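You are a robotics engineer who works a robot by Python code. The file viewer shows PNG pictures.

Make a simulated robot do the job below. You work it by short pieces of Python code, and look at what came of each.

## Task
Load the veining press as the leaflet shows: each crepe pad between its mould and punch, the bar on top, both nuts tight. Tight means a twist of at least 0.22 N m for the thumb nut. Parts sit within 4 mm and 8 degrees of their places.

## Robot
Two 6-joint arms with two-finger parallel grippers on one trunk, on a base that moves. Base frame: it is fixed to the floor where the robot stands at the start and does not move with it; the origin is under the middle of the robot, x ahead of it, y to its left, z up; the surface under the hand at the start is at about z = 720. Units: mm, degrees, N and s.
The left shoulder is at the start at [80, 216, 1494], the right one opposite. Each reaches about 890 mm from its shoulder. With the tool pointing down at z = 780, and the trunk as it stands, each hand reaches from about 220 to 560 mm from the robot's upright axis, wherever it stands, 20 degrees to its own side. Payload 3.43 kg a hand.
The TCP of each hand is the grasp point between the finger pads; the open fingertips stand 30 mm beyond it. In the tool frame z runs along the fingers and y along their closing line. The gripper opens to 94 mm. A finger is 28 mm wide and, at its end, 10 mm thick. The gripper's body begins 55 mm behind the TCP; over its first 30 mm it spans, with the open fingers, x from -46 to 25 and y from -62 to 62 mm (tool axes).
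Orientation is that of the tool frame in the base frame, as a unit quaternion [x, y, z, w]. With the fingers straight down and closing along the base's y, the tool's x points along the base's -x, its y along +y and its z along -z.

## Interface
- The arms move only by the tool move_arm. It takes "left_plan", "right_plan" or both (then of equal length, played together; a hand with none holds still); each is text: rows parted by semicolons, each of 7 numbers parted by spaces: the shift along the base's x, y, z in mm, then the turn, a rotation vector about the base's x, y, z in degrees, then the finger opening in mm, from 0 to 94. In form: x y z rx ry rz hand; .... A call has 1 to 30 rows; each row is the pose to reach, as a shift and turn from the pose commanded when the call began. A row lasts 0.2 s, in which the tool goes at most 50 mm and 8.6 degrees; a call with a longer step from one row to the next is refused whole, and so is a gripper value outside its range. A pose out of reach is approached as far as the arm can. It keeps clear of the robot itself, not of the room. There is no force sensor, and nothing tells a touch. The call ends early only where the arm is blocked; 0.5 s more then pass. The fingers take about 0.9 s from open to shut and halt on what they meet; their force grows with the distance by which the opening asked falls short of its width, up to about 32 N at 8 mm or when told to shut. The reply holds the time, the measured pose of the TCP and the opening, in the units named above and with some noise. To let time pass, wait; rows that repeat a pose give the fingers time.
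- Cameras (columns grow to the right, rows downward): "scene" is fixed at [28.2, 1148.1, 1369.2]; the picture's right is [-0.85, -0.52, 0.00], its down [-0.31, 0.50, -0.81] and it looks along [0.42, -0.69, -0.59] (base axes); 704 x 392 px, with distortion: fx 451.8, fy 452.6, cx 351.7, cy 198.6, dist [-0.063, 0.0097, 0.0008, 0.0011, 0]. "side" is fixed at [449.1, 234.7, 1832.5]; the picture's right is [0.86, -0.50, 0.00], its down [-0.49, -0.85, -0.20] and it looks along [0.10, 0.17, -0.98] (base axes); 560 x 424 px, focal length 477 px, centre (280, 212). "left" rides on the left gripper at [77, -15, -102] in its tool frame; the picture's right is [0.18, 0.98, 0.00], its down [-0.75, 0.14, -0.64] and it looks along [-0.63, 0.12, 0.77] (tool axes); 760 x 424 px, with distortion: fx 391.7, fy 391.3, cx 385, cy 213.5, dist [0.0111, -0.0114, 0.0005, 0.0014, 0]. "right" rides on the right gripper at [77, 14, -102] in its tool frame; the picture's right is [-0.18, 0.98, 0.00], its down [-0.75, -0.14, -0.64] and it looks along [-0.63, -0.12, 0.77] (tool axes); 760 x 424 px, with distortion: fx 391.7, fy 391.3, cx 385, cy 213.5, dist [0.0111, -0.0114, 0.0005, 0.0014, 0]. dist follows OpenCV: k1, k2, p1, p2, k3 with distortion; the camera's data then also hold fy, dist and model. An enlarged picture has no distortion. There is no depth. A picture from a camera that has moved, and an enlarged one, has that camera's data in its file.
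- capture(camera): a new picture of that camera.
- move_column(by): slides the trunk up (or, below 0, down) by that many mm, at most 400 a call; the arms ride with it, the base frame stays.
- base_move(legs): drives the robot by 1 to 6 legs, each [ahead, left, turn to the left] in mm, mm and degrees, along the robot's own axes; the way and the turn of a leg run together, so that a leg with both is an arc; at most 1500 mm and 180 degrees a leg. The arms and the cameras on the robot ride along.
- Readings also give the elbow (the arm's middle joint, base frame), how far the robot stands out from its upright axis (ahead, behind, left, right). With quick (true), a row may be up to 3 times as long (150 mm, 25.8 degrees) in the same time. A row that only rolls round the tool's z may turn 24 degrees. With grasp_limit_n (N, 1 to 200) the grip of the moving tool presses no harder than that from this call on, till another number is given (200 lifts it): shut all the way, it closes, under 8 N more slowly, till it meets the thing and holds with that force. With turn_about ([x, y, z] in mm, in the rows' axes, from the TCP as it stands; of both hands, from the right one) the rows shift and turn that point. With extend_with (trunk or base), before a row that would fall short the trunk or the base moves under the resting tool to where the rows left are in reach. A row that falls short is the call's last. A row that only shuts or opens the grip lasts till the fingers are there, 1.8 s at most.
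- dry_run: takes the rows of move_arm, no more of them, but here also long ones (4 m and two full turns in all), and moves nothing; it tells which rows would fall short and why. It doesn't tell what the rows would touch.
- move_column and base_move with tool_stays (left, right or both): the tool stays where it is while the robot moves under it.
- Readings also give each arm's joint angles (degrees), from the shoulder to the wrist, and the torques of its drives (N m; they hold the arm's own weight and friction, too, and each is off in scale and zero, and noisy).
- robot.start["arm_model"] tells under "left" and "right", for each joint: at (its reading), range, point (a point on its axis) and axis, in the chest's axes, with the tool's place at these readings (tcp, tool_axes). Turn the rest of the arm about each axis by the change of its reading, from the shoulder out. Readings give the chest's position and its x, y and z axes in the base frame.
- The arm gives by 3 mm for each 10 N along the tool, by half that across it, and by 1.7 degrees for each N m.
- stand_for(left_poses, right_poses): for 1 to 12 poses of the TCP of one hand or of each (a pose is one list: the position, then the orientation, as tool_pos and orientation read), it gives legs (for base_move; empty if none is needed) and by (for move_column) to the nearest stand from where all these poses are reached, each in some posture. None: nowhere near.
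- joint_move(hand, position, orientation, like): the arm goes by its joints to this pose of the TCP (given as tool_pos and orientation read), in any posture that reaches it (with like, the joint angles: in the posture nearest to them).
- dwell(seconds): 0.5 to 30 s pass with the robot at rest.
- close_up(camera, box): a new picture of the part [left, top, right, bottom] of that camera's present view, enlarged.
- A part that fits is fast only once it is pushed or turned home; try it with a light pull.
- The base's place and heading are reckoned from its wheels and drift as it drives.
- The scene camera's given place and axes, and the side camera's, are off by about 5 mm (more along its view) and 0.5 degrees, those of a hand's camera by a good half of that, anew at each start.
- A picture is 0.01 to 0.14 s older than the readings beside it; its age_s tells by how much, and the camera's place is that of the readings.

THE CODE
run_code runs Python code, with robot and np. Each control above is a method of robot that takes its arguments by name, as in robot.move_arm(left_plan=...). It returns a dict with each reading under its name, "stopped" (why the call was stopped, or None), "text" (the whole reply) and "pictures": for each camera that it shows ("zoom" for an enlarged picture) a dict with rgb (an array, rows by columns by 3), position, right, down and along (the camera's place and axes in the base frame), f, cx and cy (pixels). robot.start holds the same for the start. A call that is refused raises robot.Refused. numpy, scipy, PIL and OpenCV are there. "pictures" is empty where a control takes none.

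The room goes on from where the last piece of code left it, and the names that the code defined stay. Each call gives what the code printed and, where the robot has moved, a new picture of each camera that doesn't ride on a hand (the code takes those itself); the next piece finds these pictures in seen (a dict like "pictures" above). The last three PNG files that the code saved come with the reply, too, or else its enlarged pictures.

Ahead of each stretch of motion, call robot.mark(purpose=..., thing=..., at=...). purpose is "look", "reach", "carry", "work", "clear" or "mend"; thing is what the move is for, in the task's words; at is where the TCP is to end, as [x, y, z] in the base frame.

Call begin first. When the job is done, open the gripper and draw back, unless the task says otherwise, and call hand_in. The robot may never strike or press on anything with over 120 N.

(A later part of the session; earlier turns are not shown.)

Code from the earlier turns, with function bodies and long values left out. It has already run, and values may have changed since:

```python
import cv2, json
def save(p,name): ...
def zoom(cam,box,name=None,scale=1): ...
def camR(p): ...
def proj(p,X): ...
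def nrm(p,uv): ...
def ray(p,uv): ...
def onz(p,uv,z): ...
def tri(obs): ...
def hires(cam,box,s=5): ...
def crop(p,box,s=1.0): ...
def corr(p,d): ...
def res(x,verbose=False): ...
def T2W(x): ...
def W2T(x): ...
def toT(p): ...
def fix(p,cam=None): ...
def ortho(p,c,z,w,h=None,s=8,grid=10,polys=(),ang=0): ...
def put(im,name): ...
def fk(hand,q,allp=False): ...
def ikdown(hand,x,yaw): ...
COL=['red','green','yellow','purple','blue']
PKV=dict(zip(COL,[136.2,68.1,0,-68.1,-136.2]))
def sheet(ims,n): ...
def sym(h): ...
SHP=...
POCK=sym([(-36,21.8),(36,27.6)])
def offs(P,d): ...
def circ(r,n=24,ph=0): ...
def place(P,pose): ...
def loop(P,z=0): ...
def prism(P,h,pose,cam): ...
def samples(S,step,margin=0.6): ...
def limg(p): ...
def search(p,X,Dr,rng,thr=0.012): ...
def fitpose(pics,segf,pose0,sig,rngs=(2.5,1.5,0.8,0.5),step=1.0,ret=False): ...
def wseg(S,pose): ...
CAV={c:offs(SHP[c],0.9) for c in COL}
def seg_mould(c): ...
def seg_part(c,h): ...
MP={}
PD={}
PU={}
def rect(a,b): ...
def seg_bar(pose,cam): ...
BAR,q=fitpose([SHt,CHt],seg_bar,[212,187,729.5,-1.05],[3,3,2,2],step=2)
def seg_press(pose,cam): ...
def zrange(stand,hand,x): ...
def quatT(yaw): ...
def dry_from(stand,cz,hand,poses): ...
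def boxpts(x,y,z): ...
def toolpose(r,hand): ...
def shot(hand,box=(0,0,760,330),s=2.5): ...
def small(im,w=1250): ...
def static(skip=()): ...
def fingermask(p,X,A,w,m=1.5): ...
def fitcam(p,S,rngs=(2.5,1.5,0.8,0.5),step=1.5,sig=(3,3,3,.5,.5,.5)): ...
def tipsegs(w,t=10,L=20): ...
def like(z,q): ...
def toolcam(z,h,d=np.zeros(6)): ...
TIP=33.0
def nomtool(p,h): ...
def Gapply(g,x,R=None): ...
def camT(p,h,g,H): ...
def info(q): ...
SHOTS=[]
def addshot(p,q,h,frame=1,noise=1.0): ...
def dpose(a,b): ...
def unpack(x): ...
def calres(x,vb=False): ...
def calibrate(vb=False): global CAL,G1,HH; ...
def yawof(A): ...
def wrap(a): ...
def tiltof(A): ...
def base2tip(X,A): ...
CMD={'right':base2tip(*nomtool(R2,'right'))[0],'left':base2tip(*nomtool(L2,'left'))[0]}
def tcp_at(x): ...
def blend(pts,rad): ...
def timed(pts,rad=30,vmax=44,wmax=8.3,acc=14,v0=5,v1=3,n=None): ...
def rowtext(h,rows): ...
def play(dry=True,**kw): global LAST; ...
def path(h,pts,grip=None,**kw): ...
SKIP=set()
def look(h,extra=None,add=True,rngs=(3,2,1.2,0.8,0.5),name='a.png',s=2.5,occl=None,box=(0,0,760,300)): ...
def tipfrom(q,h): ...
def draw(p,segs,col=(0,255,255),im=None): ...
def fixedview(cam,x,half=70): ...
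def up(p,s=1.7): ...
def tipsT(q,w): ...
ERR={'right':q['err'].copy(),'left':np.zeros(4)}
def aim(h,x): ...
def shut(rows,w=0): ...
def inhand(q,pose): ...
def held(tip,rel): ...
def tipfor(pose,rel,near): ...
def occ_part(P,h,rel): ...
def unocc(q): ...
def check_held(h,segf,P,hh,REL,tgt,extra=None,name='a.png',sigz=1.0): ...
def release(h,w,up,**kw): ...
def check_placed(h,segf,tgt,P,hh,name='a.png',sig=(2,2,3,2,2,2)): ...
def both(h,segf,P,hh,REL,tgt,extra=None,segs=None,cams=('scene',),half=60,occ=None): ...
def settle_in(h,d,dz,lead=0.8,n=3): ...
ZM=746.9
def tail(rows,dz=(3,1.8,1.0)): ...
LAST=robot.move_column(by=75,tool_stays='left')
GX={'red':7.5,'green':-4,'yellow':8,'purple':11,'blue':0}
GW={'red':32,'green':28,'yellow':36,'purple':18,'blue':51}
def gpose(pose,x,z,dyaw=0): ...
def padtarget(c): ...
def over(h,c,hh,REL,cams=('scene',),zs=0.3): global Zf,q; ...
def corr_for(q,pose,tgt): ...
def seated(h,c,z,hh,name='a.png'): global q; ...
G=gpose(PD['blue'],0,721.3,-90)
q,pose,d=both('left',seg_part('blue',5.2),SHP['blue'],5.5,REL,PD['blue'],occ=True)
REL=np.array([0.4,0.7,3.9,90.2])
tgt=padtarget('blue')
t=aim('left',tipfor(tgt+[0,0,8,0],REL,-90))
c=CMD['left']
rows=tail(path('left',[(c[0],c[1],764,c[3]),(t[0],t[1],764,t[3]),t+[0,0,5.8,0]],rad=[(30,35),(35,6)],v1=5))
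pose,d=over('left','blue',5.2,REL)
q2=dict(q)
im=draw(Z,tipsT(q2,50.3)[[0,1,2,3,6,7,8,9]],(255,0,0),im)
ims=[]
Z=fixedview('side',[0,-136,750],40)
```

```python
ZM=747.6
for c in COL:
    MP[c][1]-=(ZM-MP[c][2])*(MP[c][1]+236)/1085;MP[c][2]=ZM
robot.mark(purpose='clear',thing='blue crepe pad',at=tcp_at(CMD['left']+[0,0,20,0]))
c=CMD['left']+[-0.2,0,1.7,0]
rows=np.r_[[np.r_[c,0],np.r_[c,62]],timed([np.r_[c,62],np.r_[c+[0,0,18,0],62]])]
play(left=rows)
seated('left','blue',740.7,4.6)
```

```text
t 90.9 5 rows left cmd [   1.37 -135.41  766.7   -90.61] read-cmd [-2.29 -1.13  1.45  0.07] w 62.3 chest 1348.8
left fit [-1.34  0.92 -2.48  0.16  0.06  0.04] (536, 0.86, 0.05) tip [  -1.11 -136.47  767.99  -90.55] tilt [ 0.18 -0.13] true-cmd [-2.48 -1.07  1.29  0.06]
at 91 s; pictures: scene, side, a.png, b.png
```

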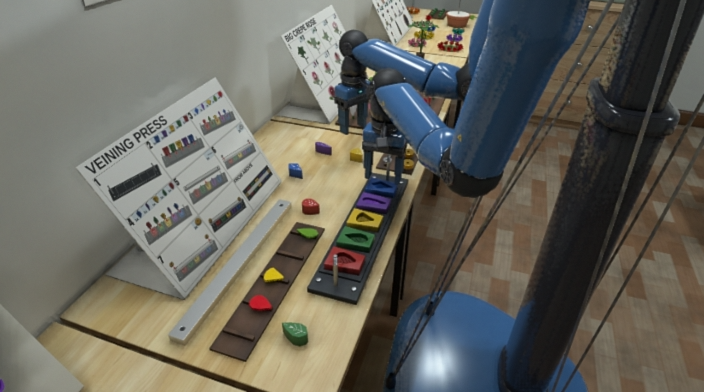

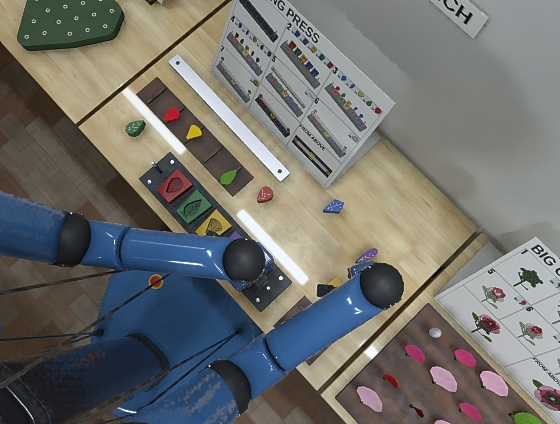

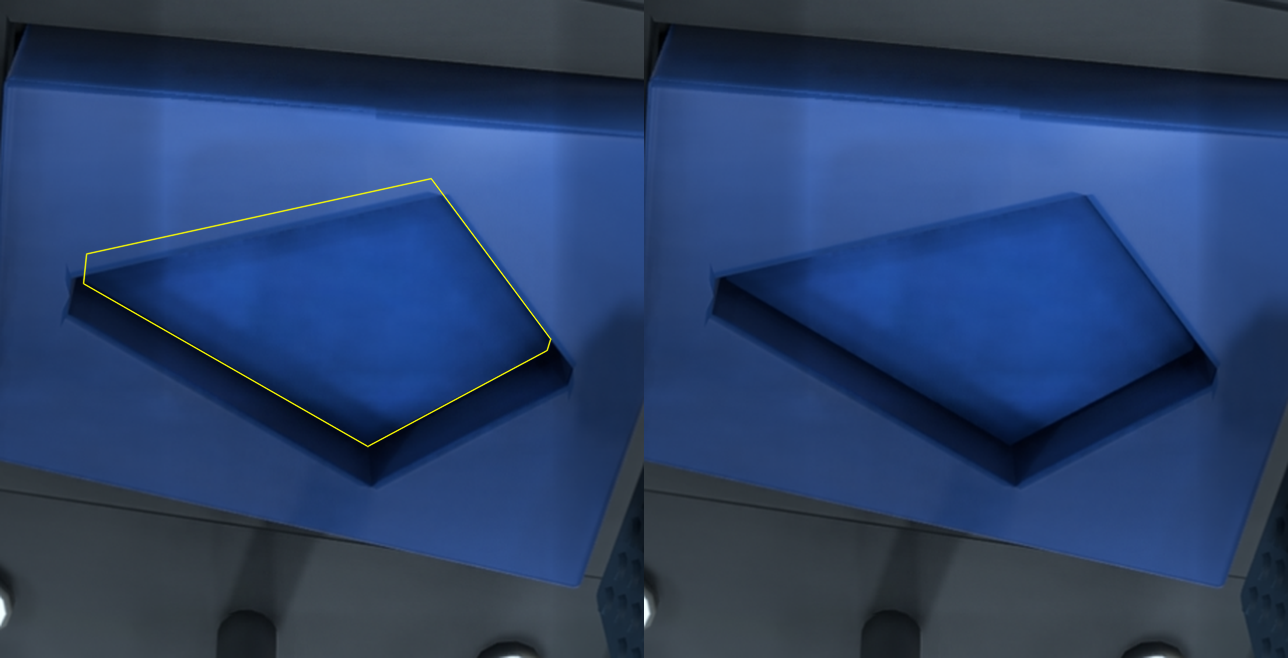

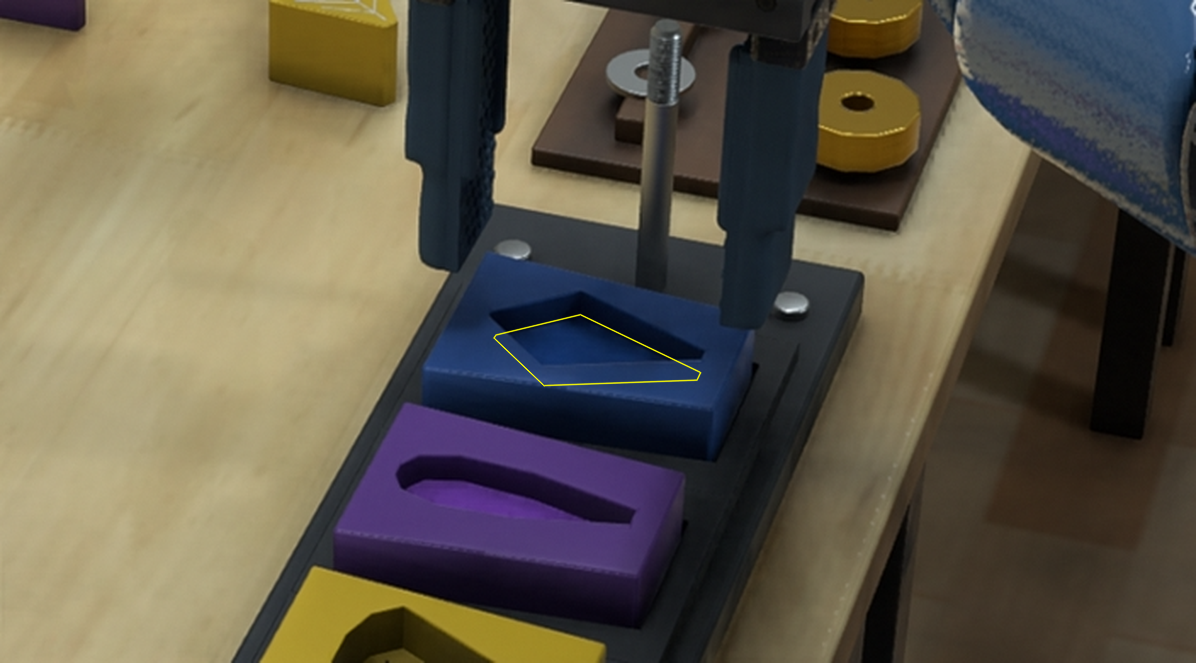

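```python
def to_pad(c,via=()):
    global G,q
    G=gpose(PD[c],GX[c],730.2);g=aim('left',G+[0,0,9,0])
    rows=tail(path('left',list(via)+[(g[0],g[1],764,g[3]),g+[0,0,5.8,0]],grip=GW[c]+15,rad=[60]*len(via)+[(50,16)],v1=5))
    robot.mark(purpose='reach',thing=c+' crepe pad',at=tcp_at(G))
    play(left=rows)
    q=look('left',s=3);print('tip-G',q['tip']-G)
def take_pad(c):
    global q,REL
    d=q['tip']-G;d[0]+=0.4
    play(left=shut(path('left',[CMD['left']-d],acc=6,v0=3,v1=1.5)),grasp_limit_n=10)
    SKIP.add('d'+c)
    q=look('left',occl=occ_part(SHP[c],5,np.array([-GX[c],0,2,0.])),name=None,s=3)
    pose,s=fitpose([unocc(q)],seg_part(c,4.6),np.r_[PD[c][:2],732.35,PD[c][3]],[2,2,.03,3],rngs=(2,1.2,0.7,0.4),step=0.5)
    REL=inhand(q,pose);print(pose,s,'rel',REL)
    put(small(draw(q,np.r_[q['S'],wseg(seg_part(c,4.6)(pose,q),pose)])),'a.png')
ERR['left']=np.array([-0.6,-0.1,-1.0,0.1])
to_pad('green',via=[(70,-80,768,-65)])
```

```text
t 94.6 18 rows left cmd [107.95  69.17 740.2   -0.59] read-cmd [-0.17  1.03 -1.02 -0.27] w 43.5 chest 1348.8
left fit [ 1.24 -0.3   0.02 -0.08  0.02 -0.04] (777, 0.78, 0.05) tip [108.29  69.98 739.25  -0.82] tilt [-0.26 -0.3 ] true-cmd [ 0.34  0.81 -0.95 -0.23]
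tip-G [ 0.94  0.91  9.05 -0.33]
at 95 s; pictures: scene, side, a.png
```

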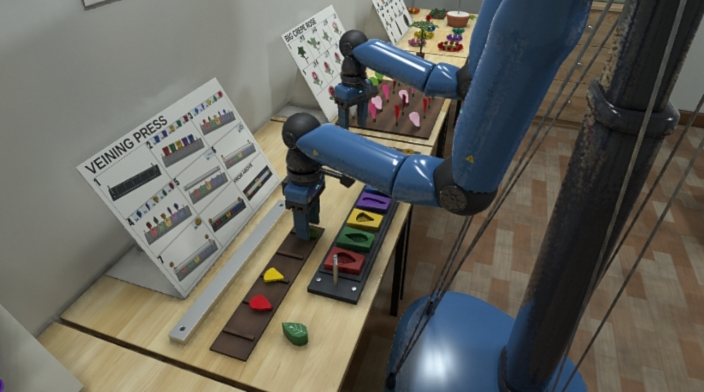

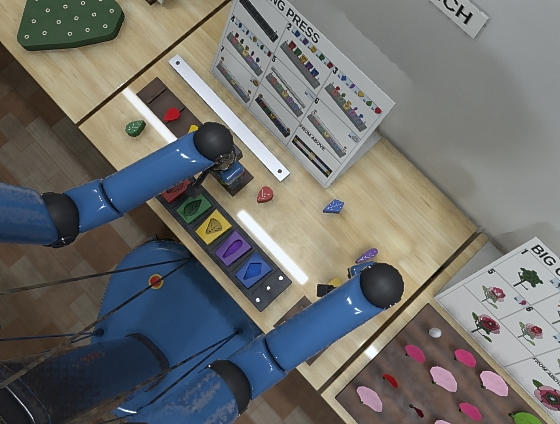

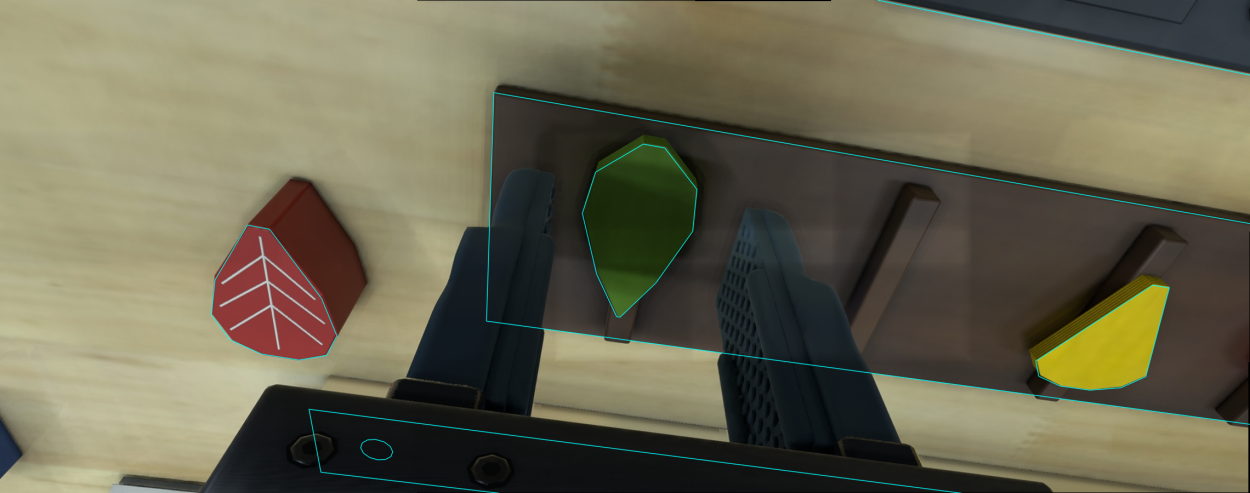

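```python
G[1]-=0.5   # the pads come out 0.5 mm left of the hand's middle
take_pad('green')
def carry_pad(c,via=(),zc=765):
    global tgt
    assert abs(LAST['left_grip_width']-GW[c])<3
    tgt=padtarget(c);t=aim('left',tipfor(tgt+[0,0,7,0],REL,0));k=CMD['left']
    rows=tail(path('left',[(k[0],k[1],zc,k[3])]+list(via)+[(t[0],t[1],zc,t[3]),t+[0,0,5.8,0]],rad=[(26,30)]+[60]*len(via)+[(30,6)],v1=5))
    robot.mark(purpose='carry',thing=c+' crepe pad',at=tcp_at(t-[0,0,4,0]))
    play(left=rows)
    return over('left',c,4.6,REL)
ERR['left']=np.array([-0.6,0.0,-0.7,0.0])
pose,d=carry_pad('green')
```

```text
t 97.1 4 rows left cmd [106.61  67.76 731.15  -0.27] read-cmd [-1.41 -1.   -1.35 -0.01] w 26.9 chest 1348.8
left fit [ 1.95 -0.18  1.08 -0.02  0.1   0.11] (654, 0.79, 0.04) tip [106.25  67.82 729.59  -0.31] tilt [-0.25 -0.17] true-cmd [-0.36  0.07 -1.56 -0.05]
[110.98  67.87 732.35  -0.28] (184, 0.98, 0.05) rel [4.74 0.07 2.76 0.03]
t 99.4 10 rows left cmd [ -4.72  67.08 752.54  -0.09] read-cmd [-0.15  0.26 -1.14 -0.18] w 26.9 chest 1348.8
left fit [ 1.15  0.52 -1.02 -0.21 -0.05  0.03] (947, 0.89, 0.08) tip [ -5.24  67.58 752.05  -0.33] tilt [-0.29 -0.34] true-cmd [-0.52  0.5  -0.48 -0.23]
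hand  [ -0.51  67.71 754.84  -0.31] (182, 0.98, 0.04) rel [4.73 0.15 2.78 0.02]
fixed [ -0.57  68.26 754.84  -0.17] (111, 0.97, 0.05)
off [ 0.07  0.56  7.24 -0.25] gap under 2.635261085376124
at 99 s; pictures: scene, side, a.png, b.png
```

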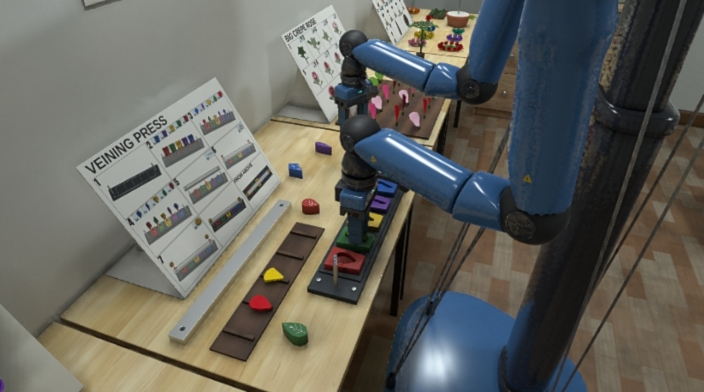

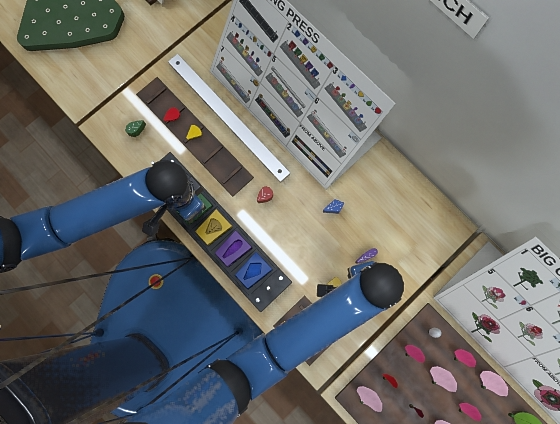

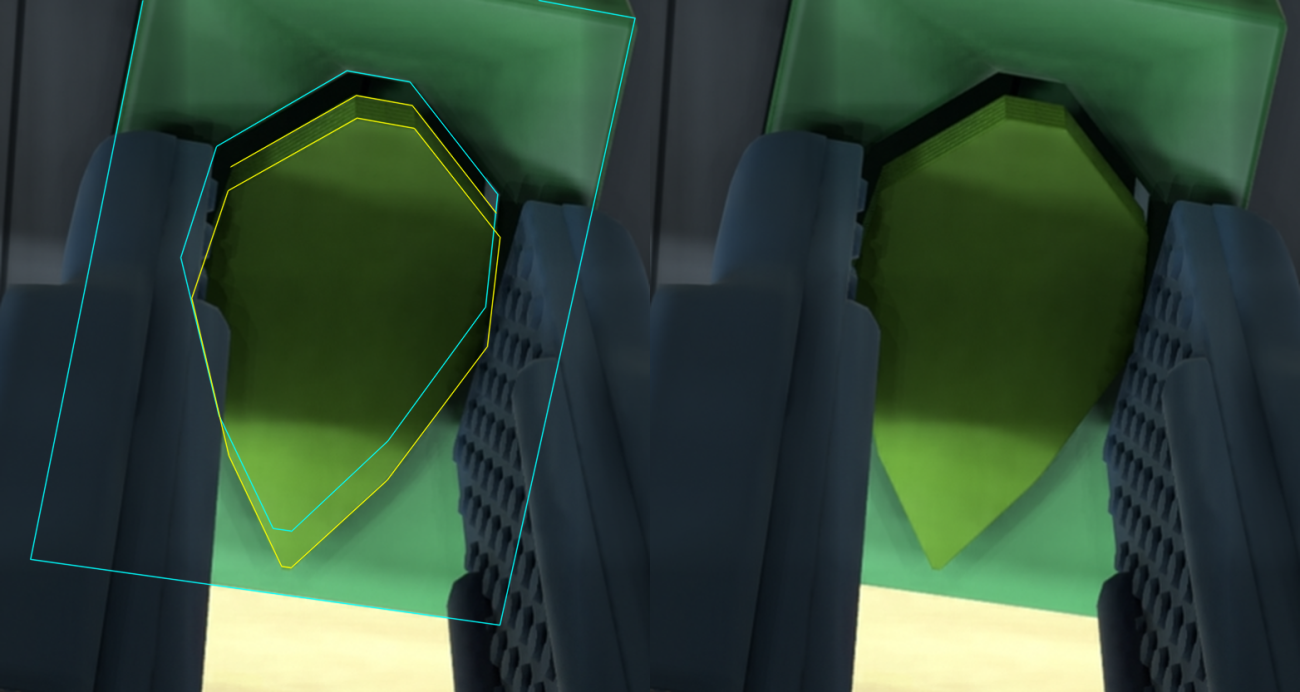

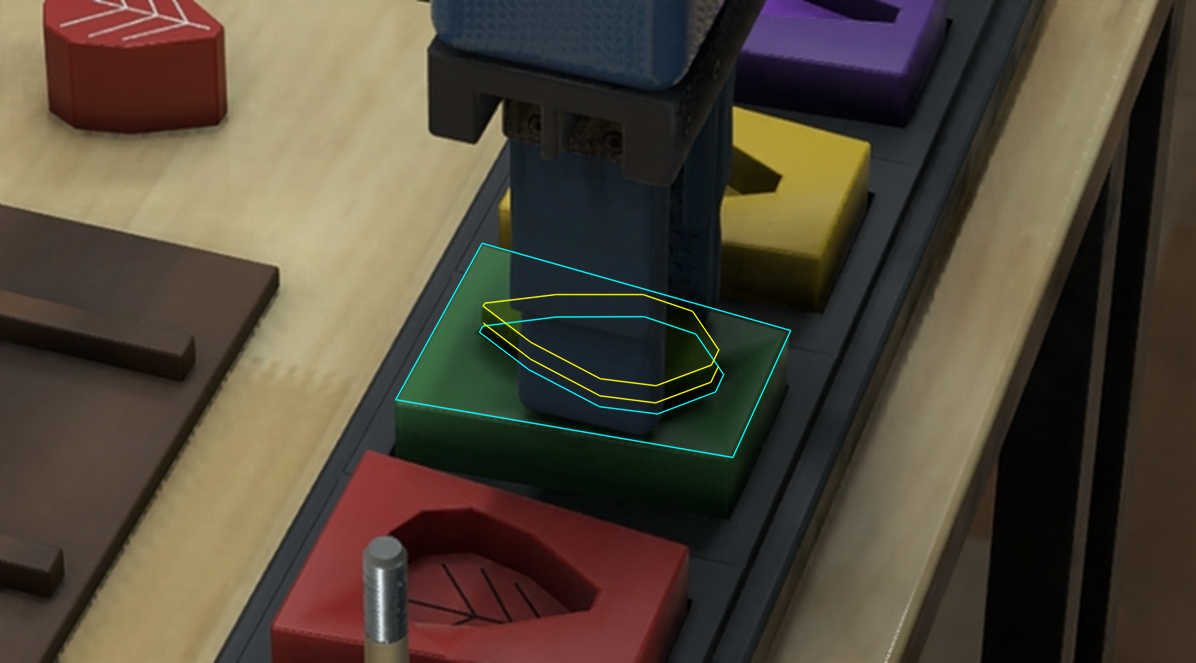

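```python
d,_=corr_for(q,pose,tgt)
play(left=settle_in('left',d,q['tip'][2]-748.4,lead=1.0,n=2))
pose,d=over('left','green',4.6,REL)
```

```text
t 100.6 4 rows left cmd [ -4.79  66.51 748.88   0.16] read-cmd [-1.57  0.52 -0.14  0.03] w 26.9 chest 1348.8
left fit [ 0.68 -1.3  -0.32 -0.2   0.01  0.11] (911, 0.82, 0.09) tip [ -5.45  67.23 748.71   0.19] tilt [-0.24 -0.37] true-cmd [-0.66  0.72 -0.18  0.03]
hand  [ -0.75  67.47 751.49   0.15] (180, 0.99, 0.03) rel [ 4.7   0.22  2.78 -0.04]
fixed [ -0.93  68.08 751.49   0.38] (113, 0.94, 0.04)
off [-0.17  0.32  3.89  0.21] gap under -0.7079657814163962
at 101 s; pictures: scene, side, a.png, b.png
```

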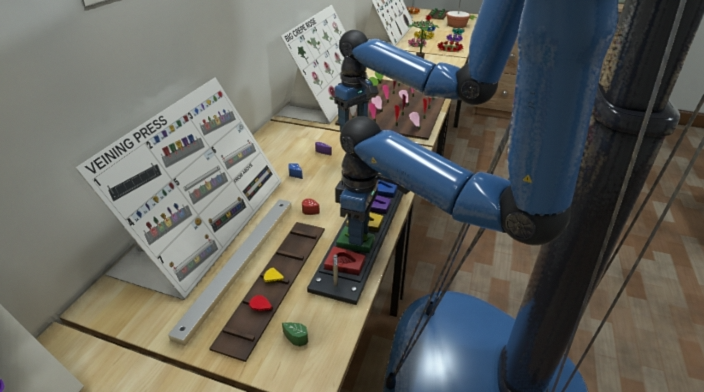

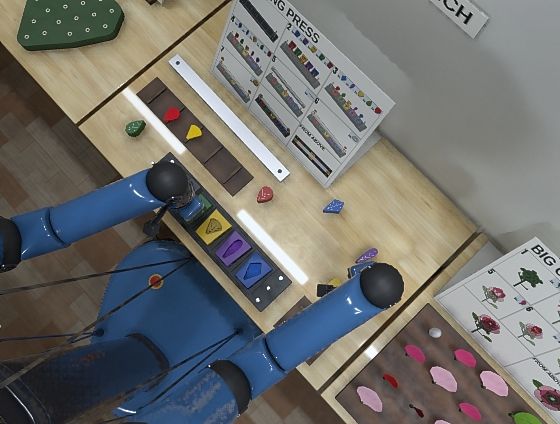

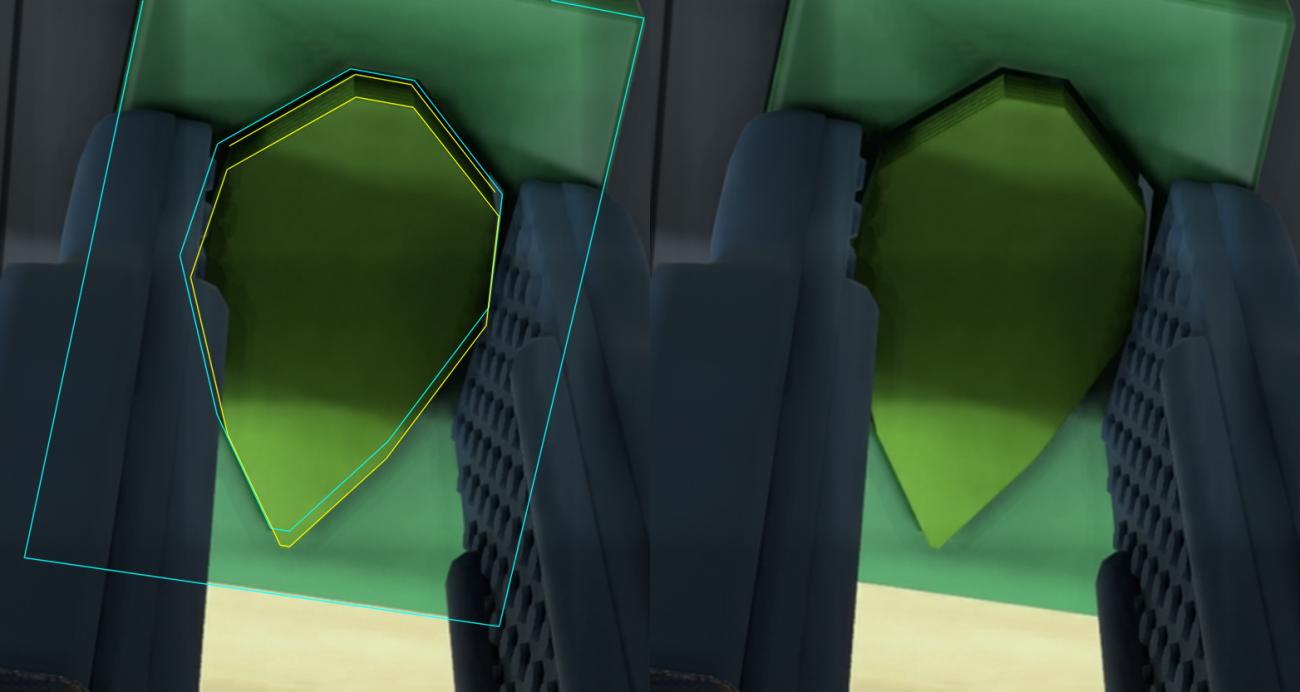

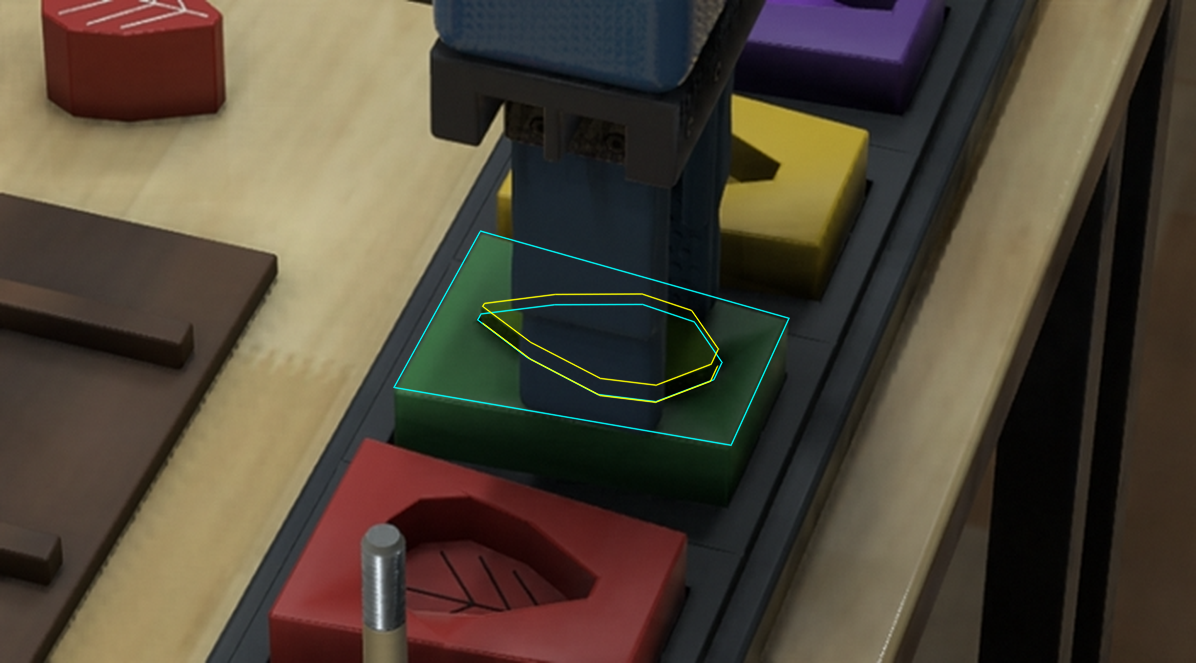

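```python
robot.mark(purpose='clear',thing='green crepe pad',at=tcp_at(CMD['left']+[0,0,17,0]))
play(left=release('left',40,17))
seated('left','green',740.7,4.6,name='c.png')
ERR['left']=np.array([-0.1,0.3,-1.2,0.0])
to_pad('yellow')
```

```text
t 101.9 3 rows left cmd [ -4.79  66.51 765.88   0.16] read-cmd [-1.27  0.02 -1.66  0.03] w 40.0 chest 1348.8
left fit [-0.07  1.56 -0.06  0.45 -0.01  0.17] (1199, 0.75, 0.12) tip [ -5.3   66.25 764.72   0.14] tilt [-0.3   0.25] true-cmd [-0.51 -0.26 -1.17 -0.02]
t 104.7 11 rows left cmd [128.33 210.1  740.4   -0.03] read-cmd [-1.78 -0.58 -1.22  0.11] w 50.5 chest 1348.8
left fit [ 0.74 -0.45  4.11  0.19  0.03 -0.03] (671, 0.75, 0.04) tip [130.91 210.7  735.58   0.15] tilt [-0.21 -0.23] true-cmd [ 2.58  0.59 -4.82  0.18]
tip-G [2.68 0.29 5.38 0.18]
at 105 s; pictures: scene, side, c.png, b.png, a.png
```

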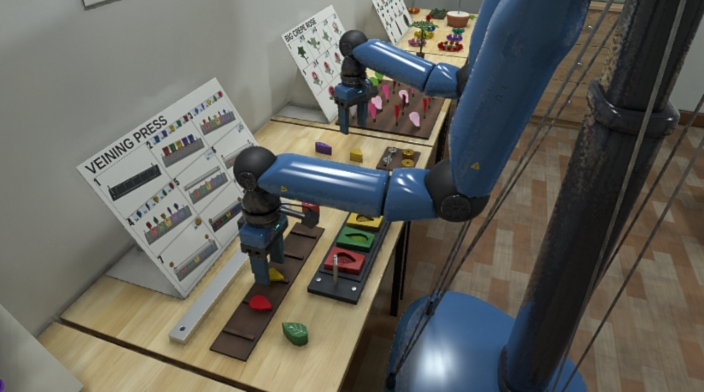

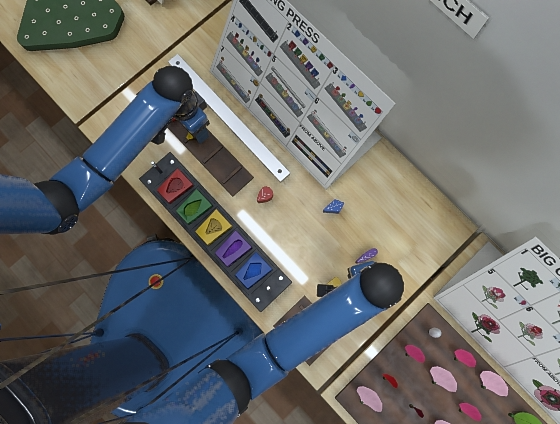

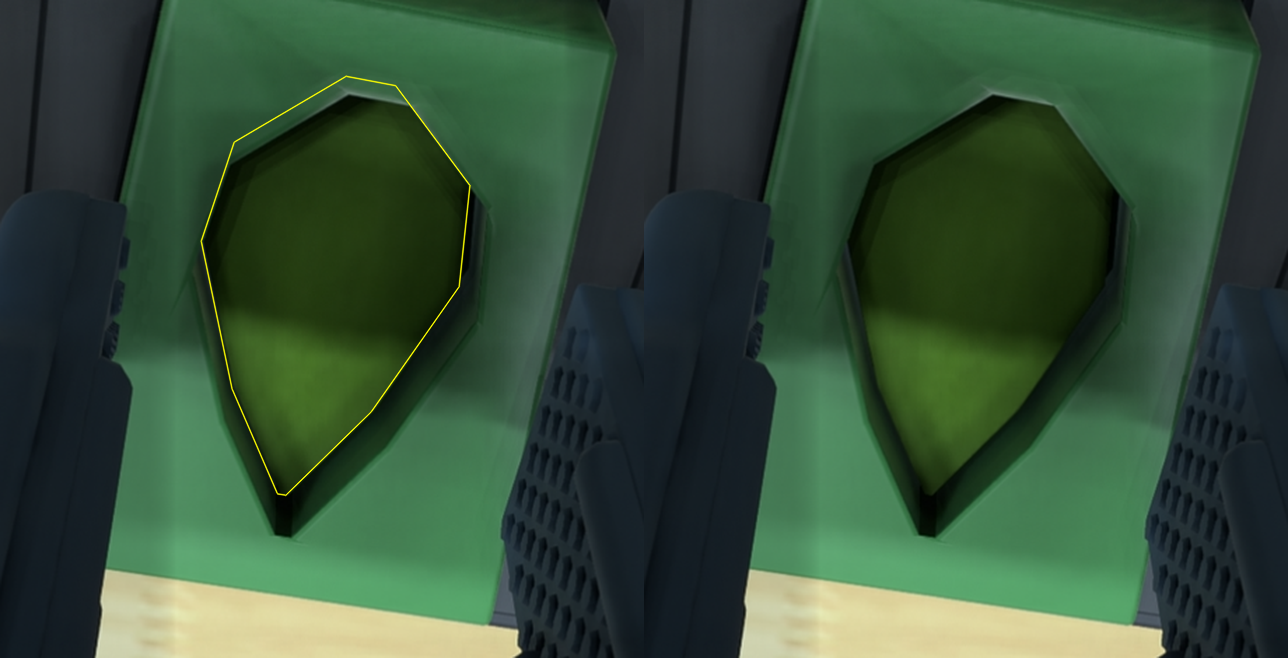

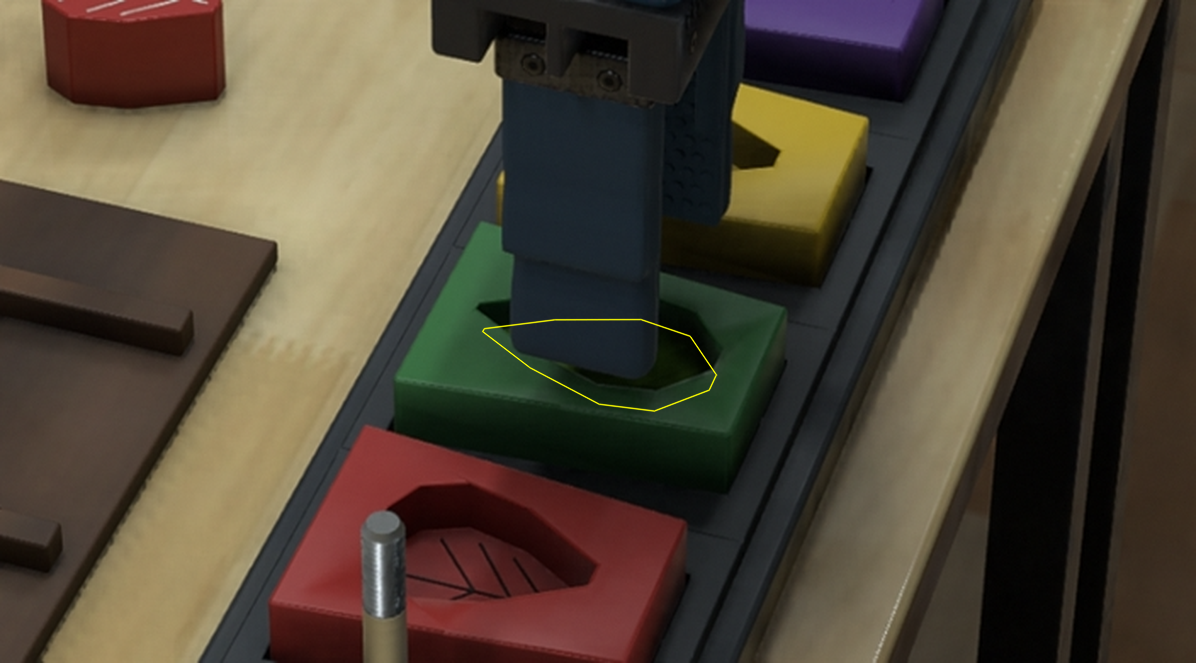

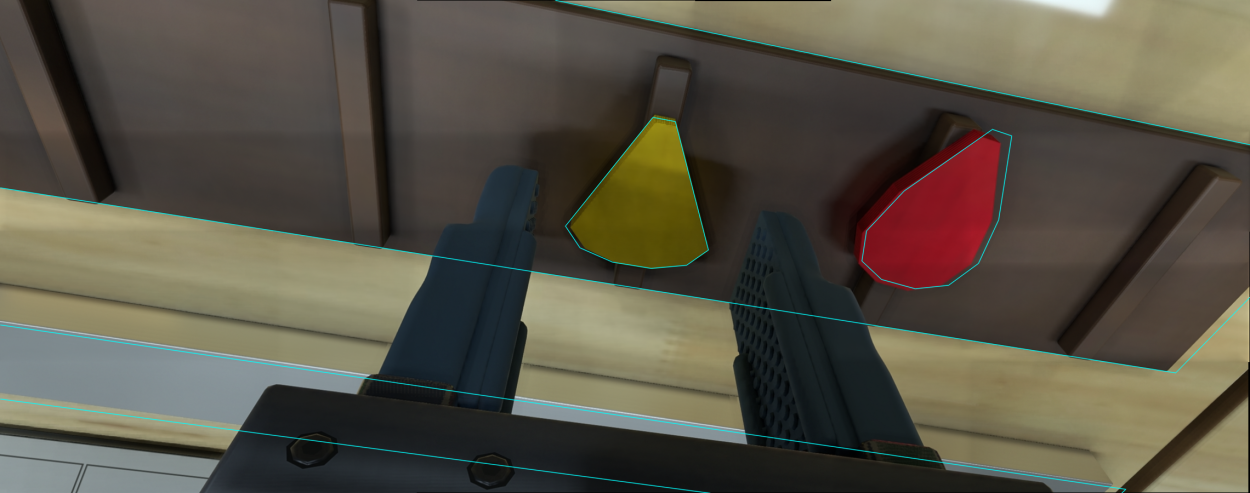

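```python
SHOTS.pop();calibrate()
def static2(cam):
    """sharp landmarks, with the bottom edges that face the camera"""
    S=[wseg(loop(POCK),[0,PKV[c],732.1,0]) for c in COL if 'k'+c not in SKIP]
    if 'bar' not in SKIP:S+=[wseg(np.r_[loop(circ(5.3,12)+[0,190.4]),loop(circ(5.3,12)+[0,-190.4])],BAR)]
    for c in COL:
        if 'm'+c not in SKIP and 'c'+c not in SKIP:S.append(wseg(loop(CAV[c]),MP[c]))
        if 'd'+c not in SKIP:S.append(wseg(prism(SHP[c],4.6,PD[c],cam),PD[c]))
        if 'u'+c not in SKIP:S.append(wseg(loop(SHP[c]),PU[c]))
    return np.concatenate(S)
def score(q,S):
    P,D=samples(S,1.0);keep=(P-q['position'])@camR(q)[2]>40;P,D=P[keep],D[keep]
    ok,uv,n,k=search(q,P,D,0.6);e=((proj(q,P)-uv)*n).sum(1)/k
    return float(np.exp(-0.5*(e[ok]/0.2)**2).sum())
def camfromtip(p,h,tip,R):
    c=toolcam({},h,np.r_[HH[h][:3],np.radians(HH[h][3:])]);o=dict(p)
    o['position']=tip[:3]+R@(c['position']-[0,0,TIP]);o['right'],o['down'],o['along']=camR(c)@R.T;return o
def refit(h,p,occl=None,extra=None,add=True):
    X,A=nomtool(p,h);q0=camT(p,h,G1,HH[h]);tp,R=base2tip(X,A)
    q0['mask']=fingermask(q0,tp[:3]-R[:,2]*30,R,p['w']);limg(q0)
    if occl is not None:
        M=q0['mask'].astype(np.uint8)
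        for P in occl(tp,R):cv2.fillConvexPoly(M,cv2.convexHull(np.clip(proj(q0,P),-20000,20000).astype(np.int32)),1)
        q0['mask']=M>0
    S=static(SKIP);S2=static2(q0)
    if extra is not None:S=np.r_[S,extra];S2=np.r_[S2,extra]
    qa=camfromtip(q0,h,CMD[h]+ERR[h],R);al=camR(q0)[2];c=[]
    for base,sh,rg in((qa,0,(2,1.2,0.8,0.5)),(qa,1.5,(1.2,0.8,0.5)),(qa,-1.5,(1.2,0.8,0.5)),(q0,0,(3,2,1.2,0.8,0.5))):
        b=dict(base);b['position']=b['position']+sh*al
        for SS in(S,S2):
            try:k,d,st=fitcam(b,SS,rngs=rg,sig=(1.5,1.5,1.5,.15,.15,.15),step=1.0)
            except Exception as e:continue
            c.append((score(k,S2)+0.4*score(k,S),k,st))
    c.sort(key=lambda a:-a[0]);q,st=c[0][1],c[0][2]
    print('  cands',[(round(a[0]),np.round((tipfrom(a[1],h)[0]-CMD[h])[:3],1).tolist()) for a in c[:5]])
    if add and st[0]>250 and st[1]>0.6:addshot(p,q,h,noise=2);calibrate()
    q['tip'],q['R']=tipfrom(q,h);q['raw']=p;q['S']=S
    e=q['tip']-CMD[h];e[3]=wrap(e[3]);q['err']=e
    print(h,st,'tip',q['tip'],'tilt',tiltof(q['R']),'true-cmd',e)
    return q
def look(h,extra=None,add=True,name='a.png',s=2.5,occl=None,box=(0,0,760,300),**kw):
    q=refit(h,shot(h,box,s),occl,extra,add)
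    if name:put(small(draw(q,q['S'])),name)
    return q
q=refit('left',q['raw']);put(small(draw(q,q['S'])),'a.png');print(q['tip']-G)
```

```text
cands [(438, [-0.0, -0.5, -1.0]), (437, [-0.0, -0.5, -1.0]), (392, [0.2, -0.5, -1.0]), (392, [0.2, -0.5, -0.9]), (391, [0.2, -0.5, -1.0])]
left (773, 0.9, 0.06) tip [128.3  209.6  739.43   0.08] tilt [-0.35 -0.31] true-cmd [-0.03 -0.5  -0.97  0.12]
[ 0.07 -0.8   9.23  0.12]
at 105 s; pictures: a.png
```

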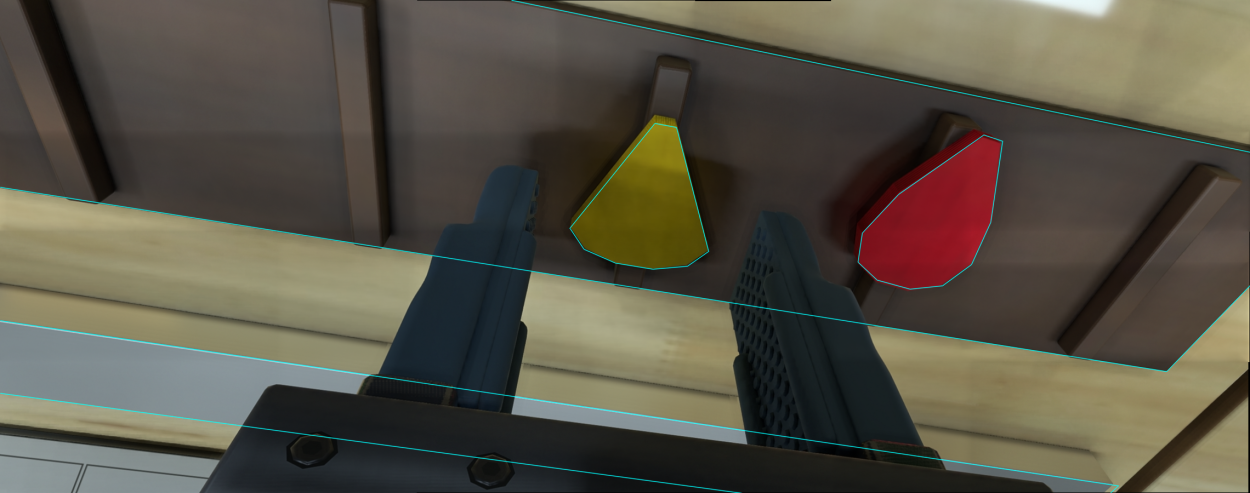

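```python
G[1]-=0.3
take_pad('yellow')
ERR['left']=np.array([-0.7,0.3,-0.4,0.0])
pose,d=carry_pad('yellow')
```

```text
t 107.4 4 rows left cmd [127.86 210.6  731.17  -0.15] read-cmd [-1.08  0.97 -0.09 -0.12] w 34.4 chest 1348.8
  cands [(284, [-0.3, 0.5, -0.5]), (255, [-1.1, -0.4, 0.6]), (236, [0.1, 1.0, -1.3]), (233, [2.4, 3.3, -4.2]), (232, [2.4, 3.2, -4.2])]
left (585, 0.88, 0.03) tip [127.52 211.06 730.71  -0.35] tilt [-0.3  -0.33] true-cmd [-0.34  0.45 -0.46 -0.2 ]
[119.9  211.42 732.35  -0.21] (230, 0.98, 0.06) rel [-7.61  0.32  1.64  0.14]
t 110.3 13 rows left cmd [  8.55  -0.45 753.36  -0.11] read-cmd [-2.05 -0.89 -2.08 -0.16] w 34.4 chest 1348.8
  cands [(579, [-1.6, -1.3, -1.3]), (534, [-2.3, -1.2, -1.1]), (529, [-1.7, -1.1, -1.0]), (516, [-2.3, -1.2, -0.9]), (324, [-1.8, 0.1, 1.7])]
left (1278, 0.8, 0.1) tip [  6.97  -1.71 752.06  -0.42] tilt [-0.24  0.2 ] true-cmd [-1.58 -1.26 -1.3  -0.31]
hand  [ -0.53  -1.32 753.69  -0.4 ] (230, 0.96, 0.03) rel [-7.5   0.34  1.62  0.02]
fixed [ -0.53  -0.45 753.69  -1.2 ] (114, 0.93, 0.07)
off [-0.76 -1.5   6.09 -0.43] gap under 1.4870607975703027
at 110 s; pictures: scene, side, a.png, b.png
```

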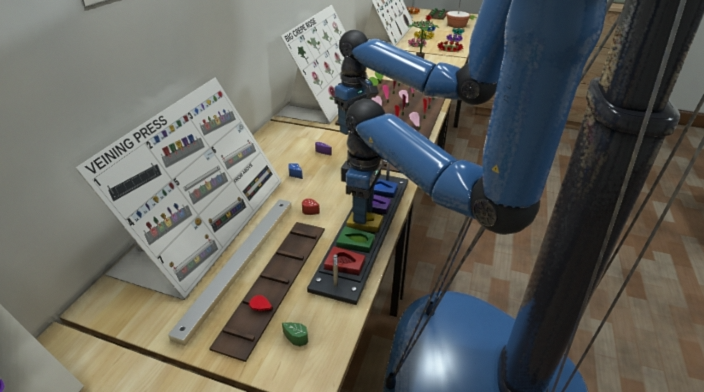

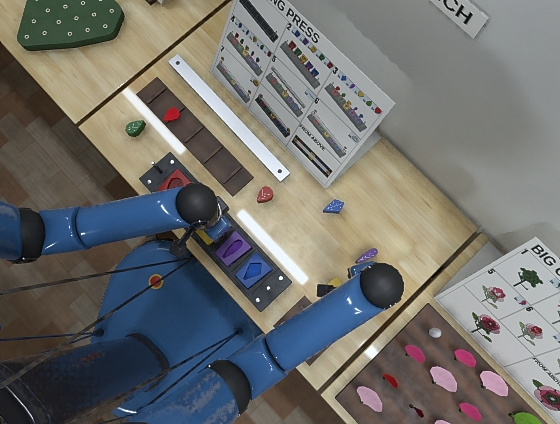

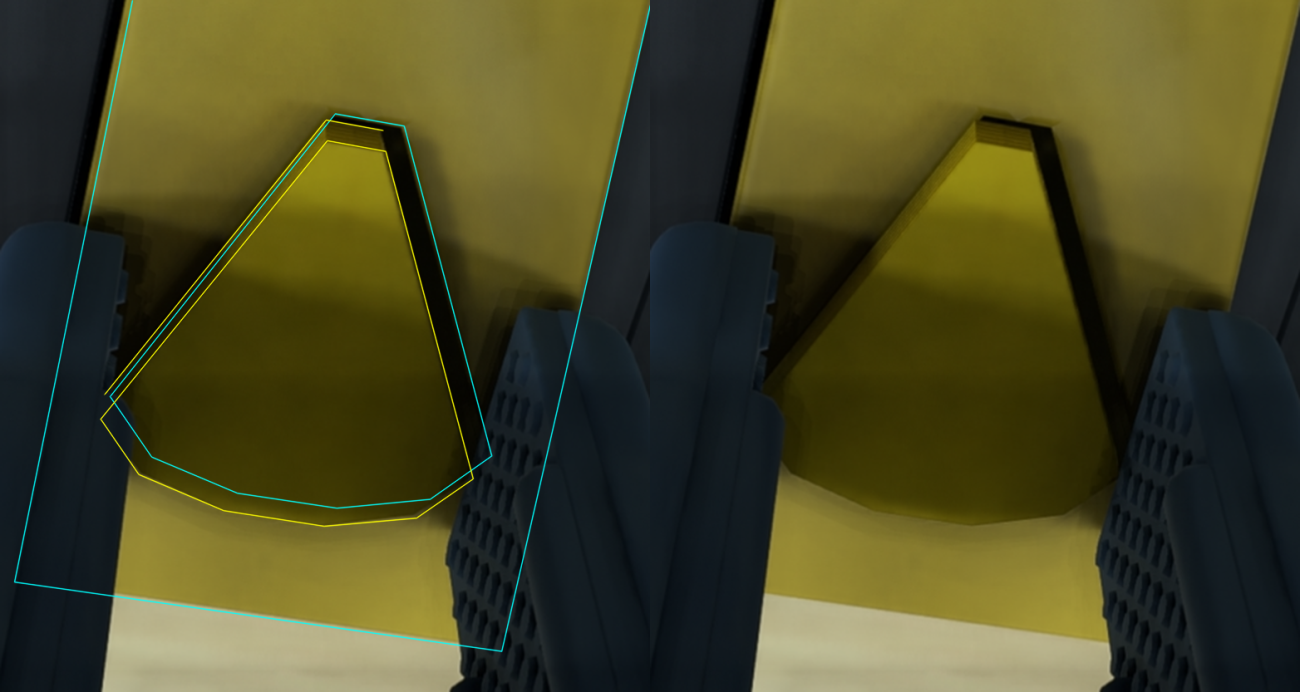

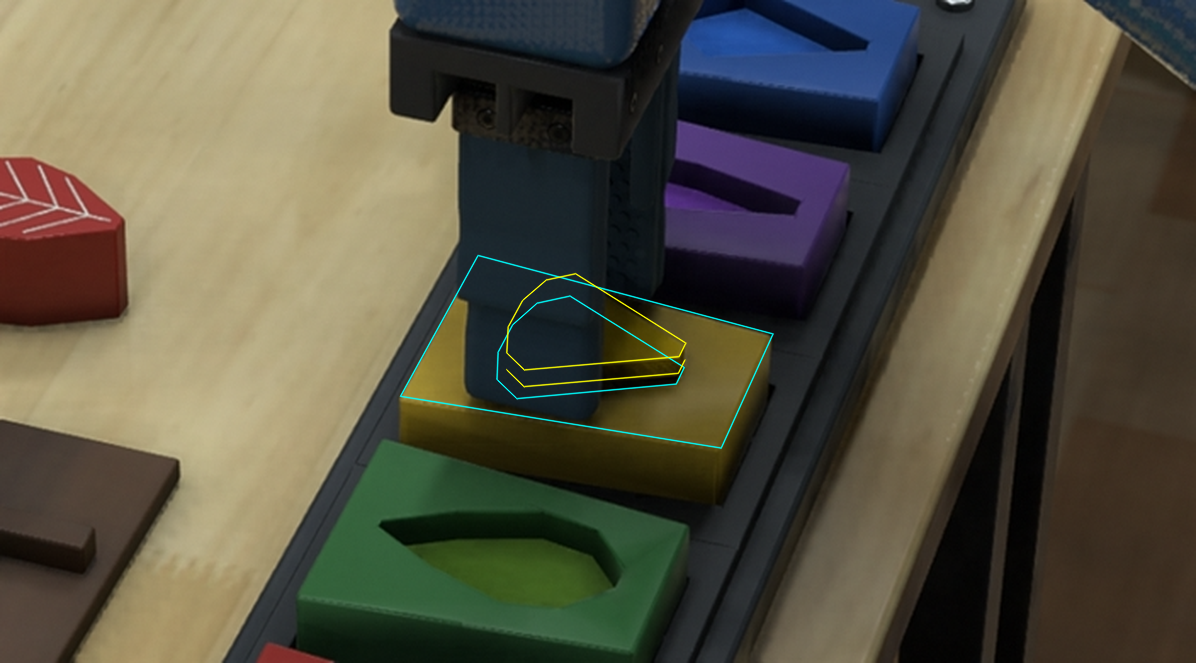

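```python
d,_=corr_for(q,pose,tgt);d[1]*=0.9
play(left=settle_in('left',d,q['tip'][2]-748.6,lead=0.1,n=2))
pose,d=over('left','yellow',4.6,REL)
```

```text
t 111.5 4 rows left cmd [  9.32   0.95 749.9    0.31] read-cmd [-0.62  0.82 -1.41 -0.23] w 34.4 chest 1348.8
  cands [(555, [-0.9, -0.8, -0.9]), (555, [-0.9, -0.8, -0.9]), (527, [-1.1, -1.0, -0.9]), (490, [-1.3, -0.8, -0.8]), (479, [-1.2, -0.4, -0.1])]
left (1211, 0.79, 0.09) tip [  8.4    0.18 749.01   0.09] tilt [-0.2   0.23] true-cmd [-0.91 -0.77 -0.89 -0.23]
hand  [  0.94   0.42 750.62   0.13] (228, 0.98, 0.07) rel [-7.46  0.25  1.62  0.05]
fixed [  0.88   1.33 750.62  -1.16] (85, 0.93, 0.09)
off [0.7  0.24 3.02 0.11] gap under -1.5763173946413414
at 112 s; pictures: scene, side, a.png, b.png
```

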